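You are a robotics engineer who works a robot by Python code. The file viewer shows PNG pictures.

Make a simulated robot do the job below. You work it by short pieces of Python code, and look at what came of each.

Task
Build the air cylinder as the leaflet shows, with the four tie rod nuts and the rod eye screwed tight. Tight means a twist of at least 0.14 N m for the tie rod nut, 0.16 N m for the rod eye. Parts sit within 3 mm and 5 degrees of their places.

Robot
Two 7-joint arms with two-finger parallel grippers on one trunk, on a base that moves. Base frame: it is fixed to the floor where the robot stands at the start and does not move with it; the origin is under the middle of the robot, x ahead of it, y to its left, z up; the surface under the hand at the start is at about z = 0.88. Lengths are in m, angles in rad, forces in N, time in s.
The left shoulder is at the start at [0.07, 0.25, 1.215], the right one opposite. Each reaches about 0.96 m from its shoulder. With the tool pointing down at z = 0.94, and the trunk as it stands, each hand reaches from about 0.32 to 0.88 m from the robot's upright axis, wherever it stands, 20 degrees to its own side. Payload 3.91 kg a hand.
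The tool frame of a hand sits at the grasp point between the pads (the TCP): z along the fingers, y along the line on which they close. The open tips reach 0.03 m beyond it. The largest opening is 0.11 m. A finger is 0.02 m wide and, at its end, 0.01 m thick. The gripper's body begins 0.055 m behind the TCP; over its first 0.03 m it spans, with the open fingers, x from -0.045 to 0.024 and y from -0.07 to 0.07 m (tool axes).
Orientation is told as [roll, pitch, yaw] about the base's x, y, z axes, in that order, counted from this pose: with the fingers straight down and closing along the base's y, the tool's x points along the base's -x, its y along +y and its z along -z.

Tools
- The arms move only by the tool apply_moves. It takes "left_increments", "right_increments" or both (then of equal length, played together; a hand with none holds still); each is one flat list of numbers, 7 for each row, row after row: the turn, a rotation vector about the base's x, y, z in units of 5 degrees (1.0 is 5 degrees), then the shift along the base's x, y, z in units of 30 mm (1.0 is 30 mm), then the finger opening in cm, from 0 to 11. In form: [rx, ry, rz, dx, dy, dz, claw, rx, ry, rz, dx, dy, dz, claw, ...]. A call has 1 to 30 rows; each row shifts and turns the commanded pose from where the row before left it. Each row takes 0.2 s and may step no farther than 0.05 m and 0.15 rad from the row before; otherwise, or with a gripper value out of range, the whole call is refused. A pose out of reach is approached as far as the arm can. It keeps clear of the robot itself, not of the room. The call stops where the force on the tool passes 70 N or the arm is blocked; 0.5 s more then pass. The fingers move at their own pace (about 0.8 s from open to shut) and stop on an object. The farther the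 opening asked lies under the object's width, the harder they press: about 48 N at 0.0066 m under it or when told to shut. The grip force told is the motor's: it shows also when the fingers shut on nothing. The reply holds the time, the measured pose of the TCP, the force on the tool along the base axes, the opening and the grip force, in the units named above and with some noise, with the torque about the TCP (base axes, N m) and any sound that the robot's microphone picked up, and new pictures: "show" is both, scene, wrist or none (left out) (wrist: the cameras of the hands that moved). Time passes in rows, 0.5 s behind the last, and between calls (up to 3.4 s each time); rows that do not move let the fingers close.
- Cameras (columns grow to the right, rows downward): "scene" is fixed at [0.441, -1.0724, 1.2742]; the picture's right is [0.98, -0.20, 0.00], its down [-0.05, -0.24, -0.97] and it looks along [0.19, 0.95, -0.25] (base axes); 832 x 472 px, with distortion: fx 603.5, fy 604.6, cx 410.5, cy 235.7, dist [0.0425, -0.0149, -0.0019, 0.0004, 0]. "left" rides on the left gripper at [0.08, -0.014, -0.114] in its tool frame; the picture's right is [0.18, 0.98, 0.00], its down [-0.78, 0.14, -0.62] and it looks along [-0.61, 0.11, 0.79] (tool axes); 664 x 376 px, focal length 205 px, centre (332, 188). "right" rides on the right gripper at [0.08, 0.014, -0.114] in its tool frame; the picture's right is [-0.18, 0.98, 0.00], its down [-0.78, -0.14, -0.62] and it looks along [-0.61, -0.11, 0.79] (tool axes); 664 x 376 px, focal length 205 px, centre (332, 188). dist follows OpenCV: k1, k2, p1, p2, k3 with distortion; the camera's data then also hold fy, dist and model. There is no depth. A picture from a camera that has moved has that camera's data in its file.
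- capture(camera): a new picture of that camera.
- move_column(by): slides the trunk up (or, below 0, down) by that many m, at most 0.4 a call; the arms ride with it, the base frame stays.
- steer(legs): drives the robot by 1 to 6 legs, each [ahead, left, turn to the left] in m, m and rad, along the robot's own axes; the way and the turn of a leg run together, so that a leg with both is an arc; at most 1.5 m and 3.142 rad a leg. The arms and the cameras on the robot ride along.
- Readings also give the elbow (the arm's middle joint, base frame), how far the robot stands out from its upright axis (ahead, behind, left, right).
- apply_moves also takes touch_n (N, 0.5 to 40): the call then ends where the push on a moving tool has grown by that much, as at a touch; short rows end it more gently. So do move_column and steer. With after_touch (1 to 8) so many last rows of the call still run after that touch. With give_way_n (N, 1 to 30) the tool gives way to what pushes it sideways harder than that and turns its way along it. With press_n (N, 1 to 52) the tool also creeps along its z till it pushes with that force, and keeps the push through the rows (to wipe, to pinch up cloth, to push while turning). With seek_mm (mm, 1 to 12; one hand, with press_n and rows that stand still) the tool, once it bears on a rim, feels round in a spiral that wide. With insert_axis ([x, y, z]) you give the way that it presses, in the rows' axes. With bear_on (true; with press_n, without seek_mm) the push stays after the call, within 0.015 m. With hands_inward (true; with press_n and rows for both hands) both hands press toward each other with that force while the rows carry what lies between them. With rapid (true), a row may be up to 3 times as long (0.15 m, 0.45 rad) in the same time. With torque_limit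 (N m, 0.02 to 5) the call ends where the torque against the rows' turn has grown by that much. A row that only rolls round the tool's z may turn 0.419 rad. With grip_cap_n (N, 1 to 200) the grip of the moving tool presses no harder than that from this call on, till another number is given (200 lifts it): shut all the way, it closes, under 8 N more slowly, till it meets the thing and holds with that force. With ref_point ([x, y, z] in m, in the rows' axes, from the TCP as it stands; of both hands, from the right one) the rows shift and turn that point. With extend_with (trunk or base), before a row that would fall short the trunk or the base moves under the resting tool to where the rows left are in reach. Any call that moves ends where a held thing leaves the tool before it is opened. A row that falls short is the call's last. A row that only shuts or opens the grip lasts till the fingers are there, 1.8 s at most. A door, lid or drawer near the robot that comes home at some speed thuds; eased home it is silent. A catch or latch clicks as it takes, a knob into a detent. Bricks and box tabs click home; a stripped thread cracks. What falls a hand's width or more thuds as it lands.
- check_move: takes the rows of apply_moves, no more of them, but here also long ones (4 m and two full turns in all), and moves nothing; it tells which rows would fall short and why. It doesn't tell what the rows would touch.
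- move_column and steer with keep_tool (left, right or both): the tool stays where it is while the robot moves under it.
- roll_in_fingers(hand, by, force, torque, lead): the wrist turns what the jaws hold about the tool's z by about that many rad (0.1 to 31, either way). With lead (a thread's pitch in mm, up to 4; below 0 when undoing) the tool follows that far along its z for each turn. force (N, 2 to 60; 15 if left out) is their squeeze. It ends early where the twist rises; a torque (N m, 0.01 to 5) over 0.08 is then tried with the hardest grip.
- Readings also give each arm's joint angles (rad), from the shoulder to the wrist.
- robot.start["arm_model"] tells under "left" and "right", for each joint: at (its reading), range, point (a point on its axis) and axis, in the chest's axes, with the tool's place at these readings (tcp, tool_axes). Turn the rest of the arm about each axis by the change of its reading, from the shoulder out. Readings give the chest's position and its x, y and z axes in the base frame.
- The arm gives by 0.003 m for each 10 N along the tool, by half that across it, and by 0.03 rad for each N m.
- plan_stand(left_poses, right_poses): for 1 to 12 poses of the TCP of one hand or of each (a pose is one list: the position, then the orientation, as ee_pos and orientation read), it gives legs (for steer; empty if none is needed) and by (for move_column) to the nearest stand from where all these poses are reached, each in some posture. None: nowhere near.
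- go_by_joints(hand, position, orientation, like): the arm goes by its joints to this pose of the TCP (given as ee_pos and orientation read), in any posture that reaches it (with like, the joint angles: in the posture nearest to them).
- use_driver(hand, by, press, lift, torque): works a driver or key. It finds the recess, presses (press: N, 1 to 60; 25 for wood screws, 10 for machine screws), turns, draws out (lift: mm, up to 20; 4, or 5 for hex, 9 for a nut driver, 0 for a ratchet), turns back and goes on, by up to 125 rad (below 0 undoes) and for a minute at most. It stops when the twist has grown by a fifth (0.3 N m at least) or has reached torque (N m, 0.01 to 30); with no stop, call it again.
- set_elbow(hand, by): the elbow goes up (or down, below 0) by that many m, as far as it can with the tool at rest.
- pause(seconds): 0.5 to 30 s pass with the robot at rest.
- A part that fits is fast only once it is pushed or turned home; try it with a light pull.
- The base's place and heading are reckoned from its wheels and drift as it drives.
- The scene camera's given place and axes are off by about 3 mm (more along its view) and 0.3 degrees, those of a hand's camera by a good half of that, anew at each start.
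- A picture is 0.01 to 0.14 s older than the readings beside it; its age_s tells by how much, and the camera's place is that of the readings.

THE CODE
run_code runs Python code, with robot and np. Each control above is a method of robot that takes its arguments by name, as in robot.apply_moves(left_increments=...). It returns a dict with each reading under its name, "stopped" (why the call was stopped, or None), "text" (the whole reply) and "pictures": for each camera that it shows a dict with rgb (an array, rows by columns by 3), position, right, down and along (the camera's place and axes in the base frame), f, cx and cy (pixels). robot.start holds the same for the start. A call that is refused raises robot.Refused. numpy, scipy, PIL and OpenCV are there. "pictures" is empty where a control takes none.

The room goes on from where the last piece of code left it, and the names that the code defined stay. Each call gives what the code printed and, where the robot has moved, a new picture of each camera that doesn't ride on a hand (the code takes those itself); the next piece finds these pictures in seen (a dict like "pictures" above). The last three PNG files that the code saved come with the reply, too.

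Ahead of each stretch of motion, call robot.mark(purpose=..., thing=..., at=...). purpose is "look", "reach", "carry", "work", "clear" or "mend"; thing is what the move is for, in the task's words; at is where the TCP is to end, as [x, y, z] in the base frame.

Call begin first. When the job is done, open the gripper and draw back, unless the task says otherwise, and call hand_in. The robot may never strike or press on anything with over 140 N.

Request:
begin()

```text
The code runs in /workdir/runs/start0.
time_s: 0.0
left_ee_pos: [0.5931, 0.1191, 1.2592]
left_orientation: [0.002, 0.0, -0.001]
left_ft_force: [0.5, -0.6, -0.4]
left_torque: [0.0, 0.03, 0.03]
left_grip_width: 0.11
left_finger_force: 0.0
left_joint angles: [1.845, 0.489, -1.342, 1.527, -1.333, 1.93, -2.032]
left_elbow: [0.4171, 0.4211, 1.3153]
right_ee_pos: [0.4323, -0.2552, 1.3037]
right_orientation: [0.001, 0.002, 0.0]
right_ft_force: [0.3, -0.1, -0.1]
right_torque: [-0.01, 0.01, 0.0]
right_grip_width: 0.11
right_finger_force: 0.2
right_joint angles: [2.011, 0.93, -1.288, 1.99, -1.028, 2.011, -1.918]
right_elbow: [0.3006, -0.5598, 1.3275]
trunk travel left (down, up): [-0.65, 0.29]
robot x, y, heading: [0.0002, -0.0015, 0.004]
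stands out: [0.647, 0.29, 0.499, 0.638]
chest position: [0.0045, -0.0012, 1.2152]
chest axes: [[1.0, 0.0, -0.0039], [0.0, 1.0, 0.0006], [0.0039, -0.0006, 1.0]]
at 0 s; pictures: scene
```

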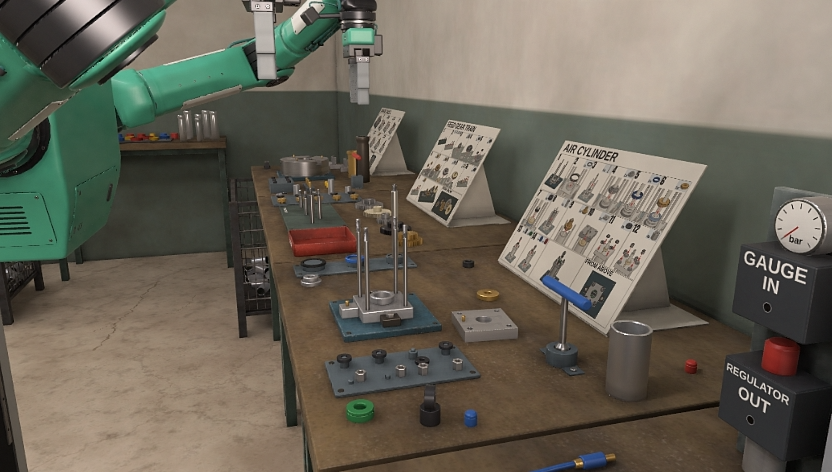

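```python
from PIL import Image
import os
print(os.getcwd())
print(robot.start.keys())
pics={}
for c in ['scene','left','right']:
    r=robot.capture(camera=c)
    p=r['pictures'][c]
    pics[c]=p
    print(c,{k:v for k,v in p.items() if k!='rgb'})
    im=Image.fromarray(p['rgb'])
    im.resize((im.width*2,im.height*2),Image.LANCZOS).save(f'{c}0.png')
print(robot.start['arm_model'])
```

```text
/workdir/runs/start0
dict_keys(['stopped', 'text', 'time_s', 'left_ee_pos', 'left_orientation', 'left_ft_force', 'left_torque', 'left_grip_width', 'left_finger_force', 'left_joint angles', 'left_elbow', 'right_ee_pos', 'right_orientation', 'right_ft_force', 'right_torque', 'right_grip_width', 'right_finger_force', 'right_joint angles', 'right_elbow', 'trunk travel left (down, up)', 'robot x, y, heading', 'stands out', 'chest position', 'chest axes', 'pictures', 'arm_model'])
scene {'position': array([ 0.441 , -1.0724,  1.2742]), 'right': array([ 0.9796, -0.201 ,  0.    ]), 'down': array([-0.05  , -0.2437, -0.9686]), 'along': array([ 0.1947,  0.9488, -0.2488]), 'f': 603.5, 'cx': 410.5, 'cy': 235.7, 'fy': 604.6, 'dist': array([ 0.0425, -0.0149, -0.0019,  0.0004,  0.    ]), 'model': 'radial', 'age_s': 0.058}
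left {'position': array([0.5142, 0.1033, 1.3725]), 'right': array([-1.792e-01,  9.839e-01, -1.000e-04]), 'down': array([0.7762, 0.1414, 0.6145]), 'along': array([ 0.6045,  0.11  , -0.7889]), 'f': 205.4, 'cx': 332.0, 'cy': 188.0, 'age_s': 0.033}
right {'position': array([ 0.3516, -0.2399,  1.417 ]), 'right': array([1.767e-01, 9.843e-01, 2.000e-04]), 'down': array([ 0.776 , -0.1394,  0.6151]), 'along': array([ 0.6055, -0.1085, -0.7885]), 'f': 205.4, 'cx': 332.0, 'cy': 188.0, 'age_s': 0.023}
{'left': {'at': [1.84464, 0.48869, -1.34129, 1.52646, -1.33291, 1.92981, -2.03226], 'range': [[-1.15192, 2.96706], [-0.40143, 2.56563], [-2.56563, 2.56563], [0.03491, 2.51327], [-2.86234, 2.86234], [-2.00713, 2.00713], [-3.00197, 3.00197]], 'point': [[0.0653, 0.1751, 0.0005], [0.0653, 0.2507, 0.0004], [0.1672, 0.3071, 0.0294], [0.4125, 0.4214, 0.104], [0.4782, 0.3323, 0.1506], [0.5825, 0.1215, 0.2399], [0.5829, 0.1215, 0.1849]], 'axis': [[0.0, -1.0, 0.0006], [-0.2742, 0.0006, 0.9617], [-0.8491, -0.4696, -0.2418], [0.3697, -0.2014, -0.9071], [-0.4145, 0.8379, -0.355], [0.8953, 0.4455, 0.0061], [-0.0072, 0.0008, 1.0]], 'slides': [False, False, False, False, False, False, False], 'tcp': [0.5839, 0.1213, 0.0499], 'tool_axes': [[-1.0, -0.0002, -0.0072], [-0.0002, 1.0, -0.0008], [0.0072, -0.0008, -1.0]]}, 'right': {'at': [2.01149, 0.92974, -1.28805, 1.99037, -1.02817, 2.01027, -1.91794], 'range': [[-1.15192, 2.96706], [-0.40143, 2.56563], [-2.56563, 2.56563], [0.03491, 2.51327], [-2.86234, 2.86234], [-2.00713, 2.00713], [-3.00197, 3.00197]], 'point': [[0.0653, -0.1737, 0.0007], [0.0653, -0.2493, 0.0007], [0.1301, -0.3454, 0.0317], [0.2928, -0.5583, 0.1155], [0.3435, -0.4674, 0.1755], [0.4202, -0.2533, 0.2829], [0.4206, -0.2533, 0.2279]], 'axis': [[0.0, -1.0, 0.0006], [0.43, -0.0006, -0.9028],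 [0.54, -0.8013, 0.2577], [-0.6148, -0.1663, 0.7709], [0.3051, 0.8512, 0.427], [-0.9403, 0.3403, -0.0066], [0.0068, -0.0006, -1.0]], 'slides': [False, False, False, False, False, False, False], 'tcp': [0.4215, -0.2534, 0.0929], 'tool_axes': [[-1.0, 0.0001, -0.0068], [0.0001, 1.0, -0.0006], [0.0068, -0.0006, -1.0]]}}
at 0 s; pictures: scene0.png, left0.png, right0.png
```

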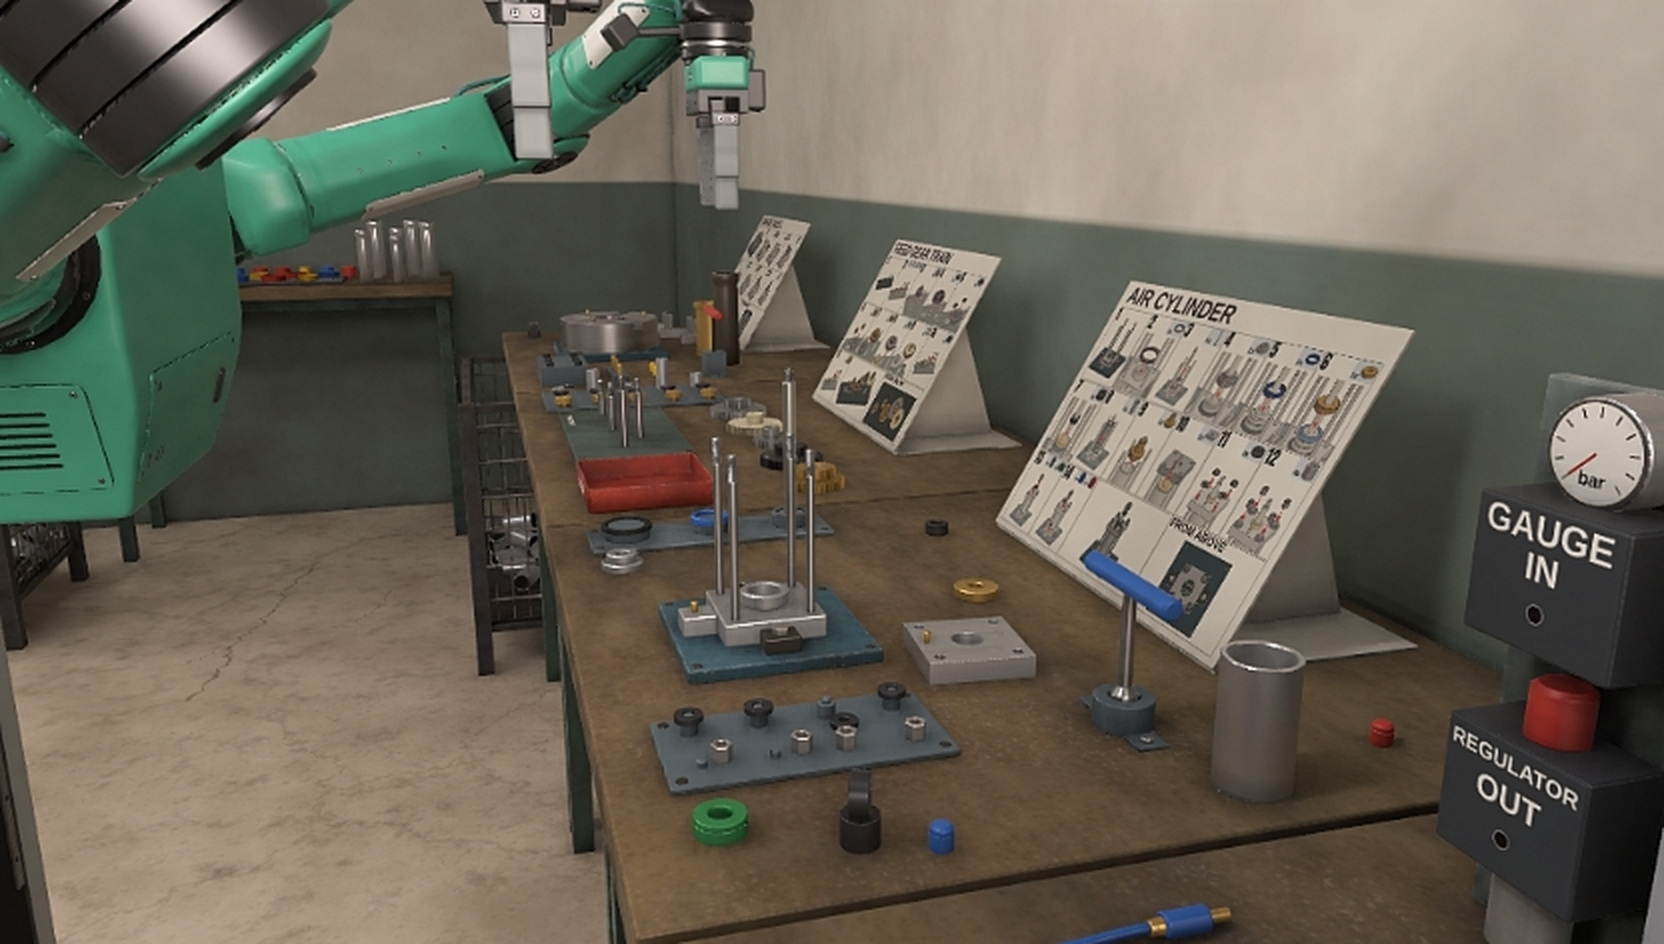

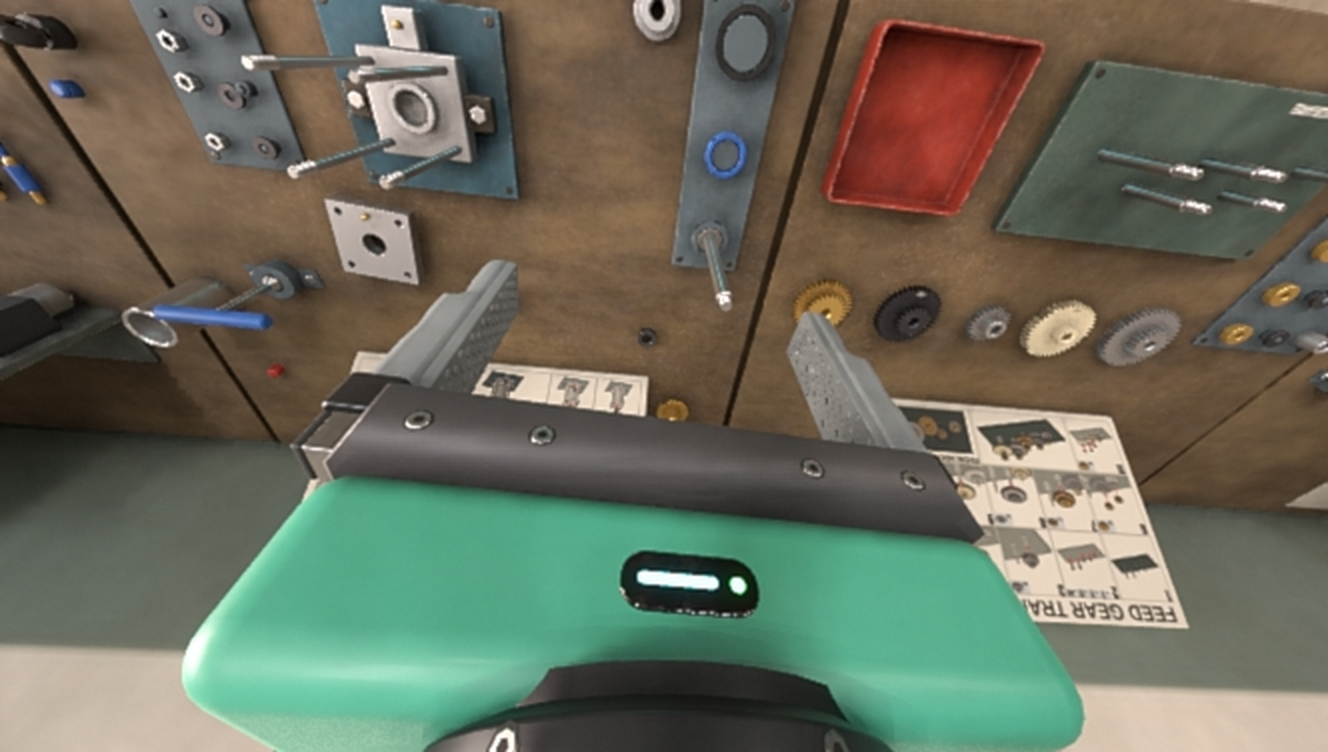

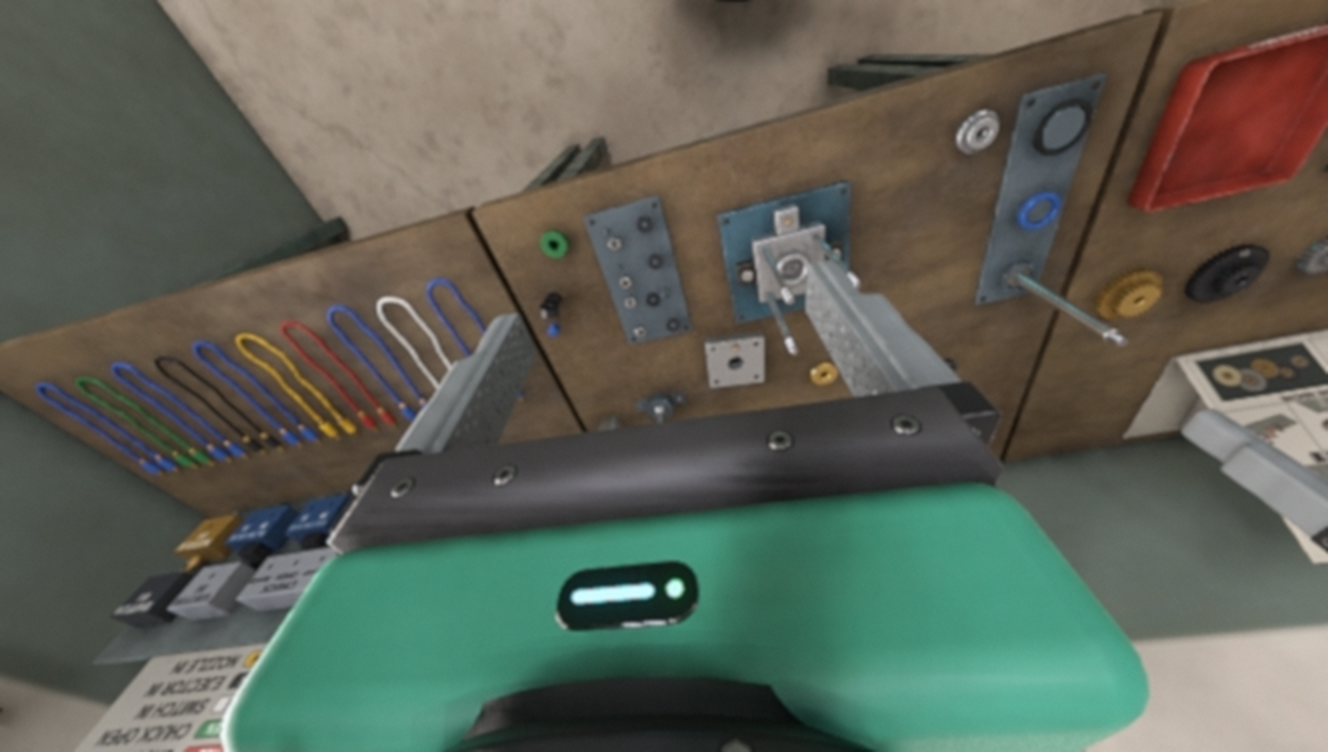

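```python
import cv2
def avg(c,n=8):
    acc=None
    for i in range(n):
        p=robot.capture(camera=c)['pictures'][c]
        acc=p['rgb'].astype(float) if acc is None else acc+p['rgb']
    q=dict(p); q['rgb']=(acc/n).clip(0,255).astype(np.uint8); q['rgbf']=acc/n
    return q
S0=avg('scene',12)
L0=avg('left',8); R0=avg('right',8)
src=np.float32([[565.5,141],[707.5,165],[607,334],[498,262]])
W,H=1500,1200
M=cv2.getPerspectiveTransform(src,np.float32([[0,0],[W,0],[W,H],[0,H]]))
out=cv2.warpPerspective(S0['rgb'],M,(W,H),flags=cv2.INTER_CUBIC)
Image.fromarray(out).save('leaf.png')
def crop(p,x0,y0,x1,y1,s,name):
    im=Image.fromarray(p['rgb'][y0:y1,x0:x1]); im=im.resize((int(im.width*s),int(im.height*s)),Image.BICUBIC); im.save(name)
crop(S0,280,170,520,440,6,'c1.png')
crop(S0,440,230,720,440,6,'c2.png')
```

```text
at 0 s; pictures: leaf.png, c1.png, c2.png
```

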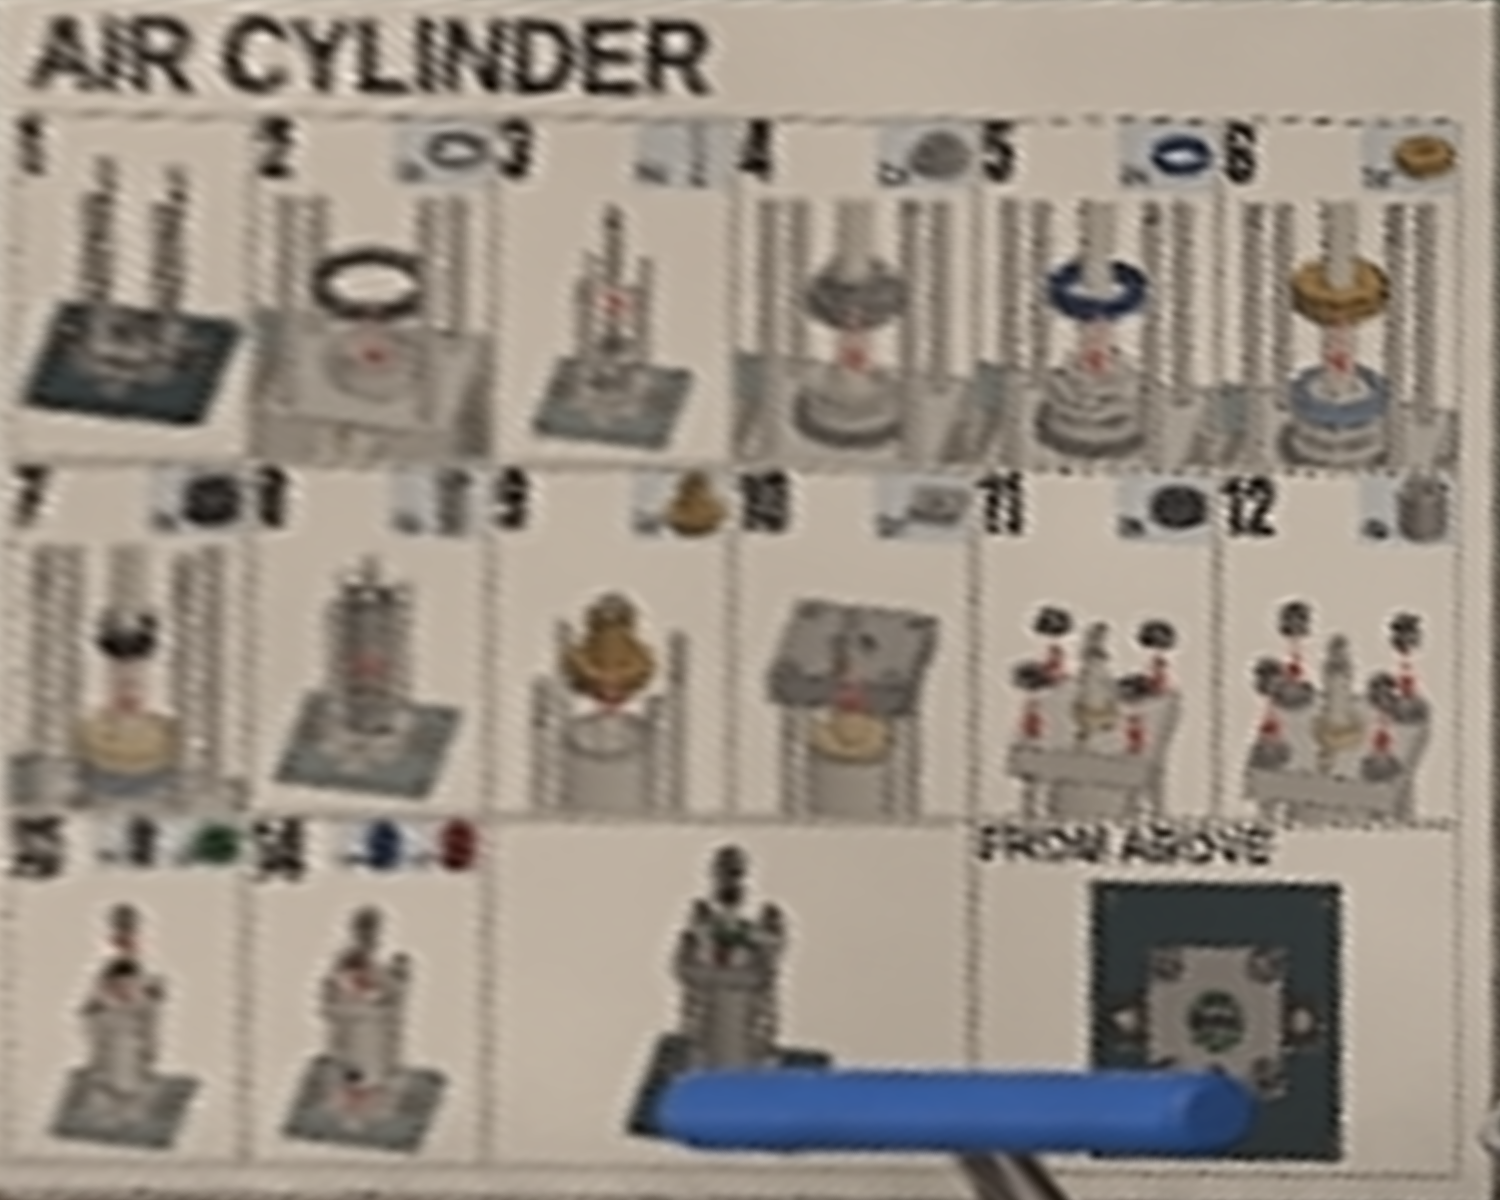

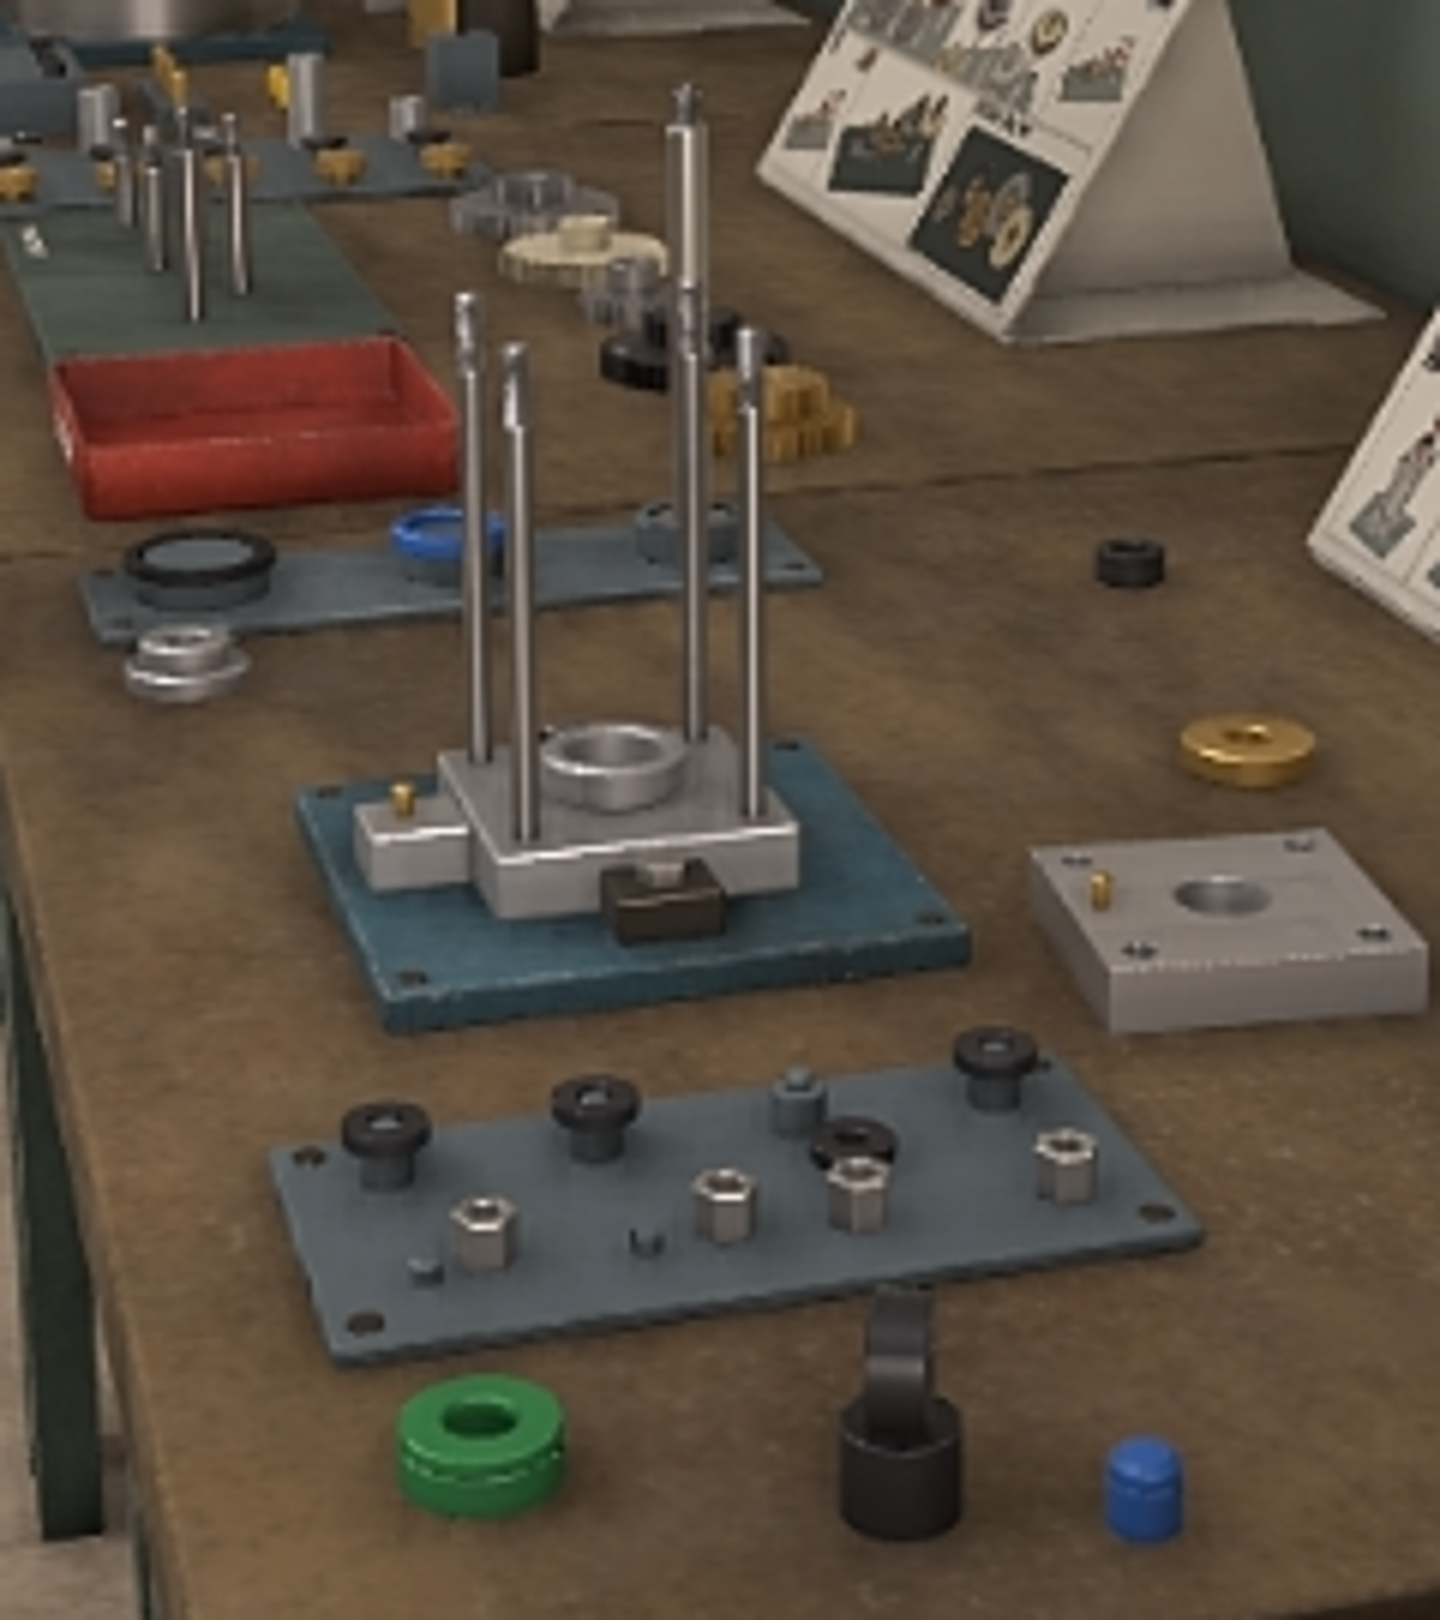

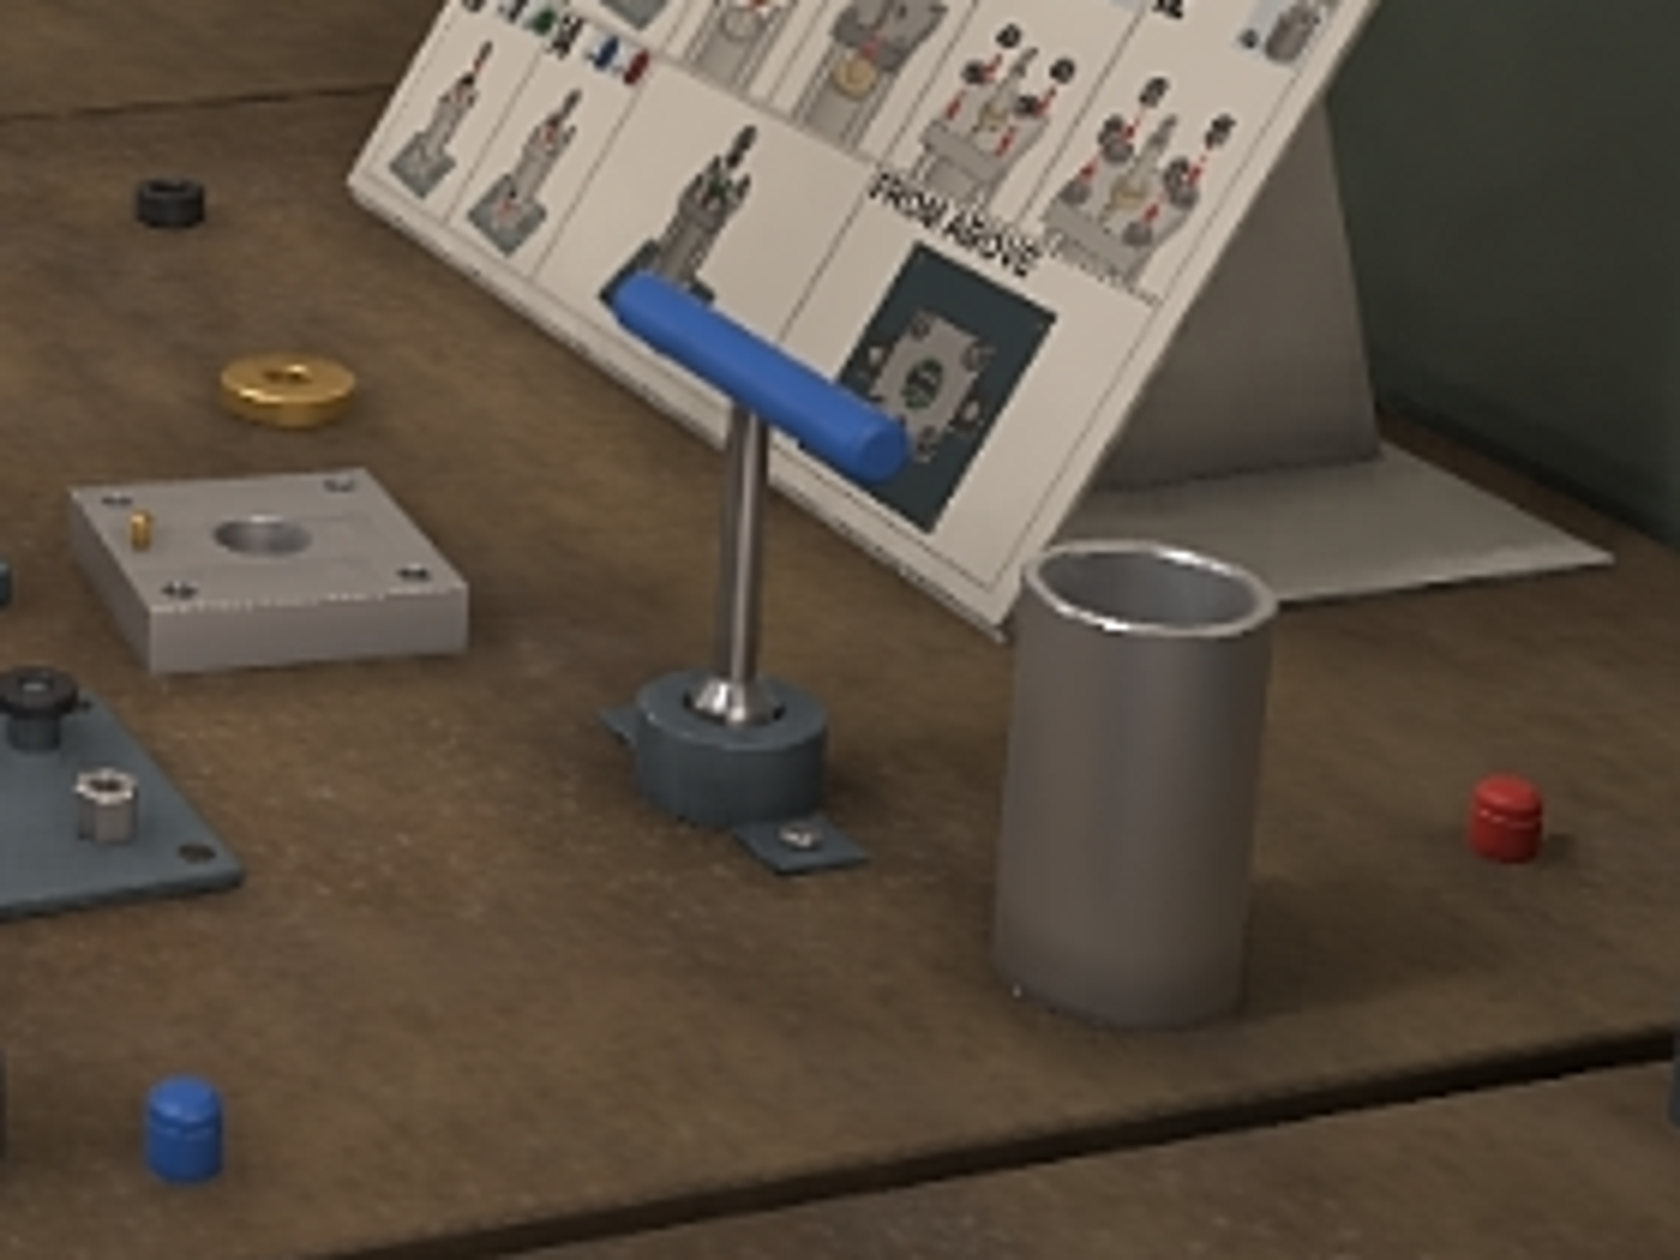

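```python
crop(L0,0,0,270,220,6,'c1.png')
crop(L0,240,0,440,230,6,'c2.png')
crop(R0,250,20,570,240,5,'c3.png')
```

```text
at 0 s; pictures: c1.png, c2.png, c3.png
```

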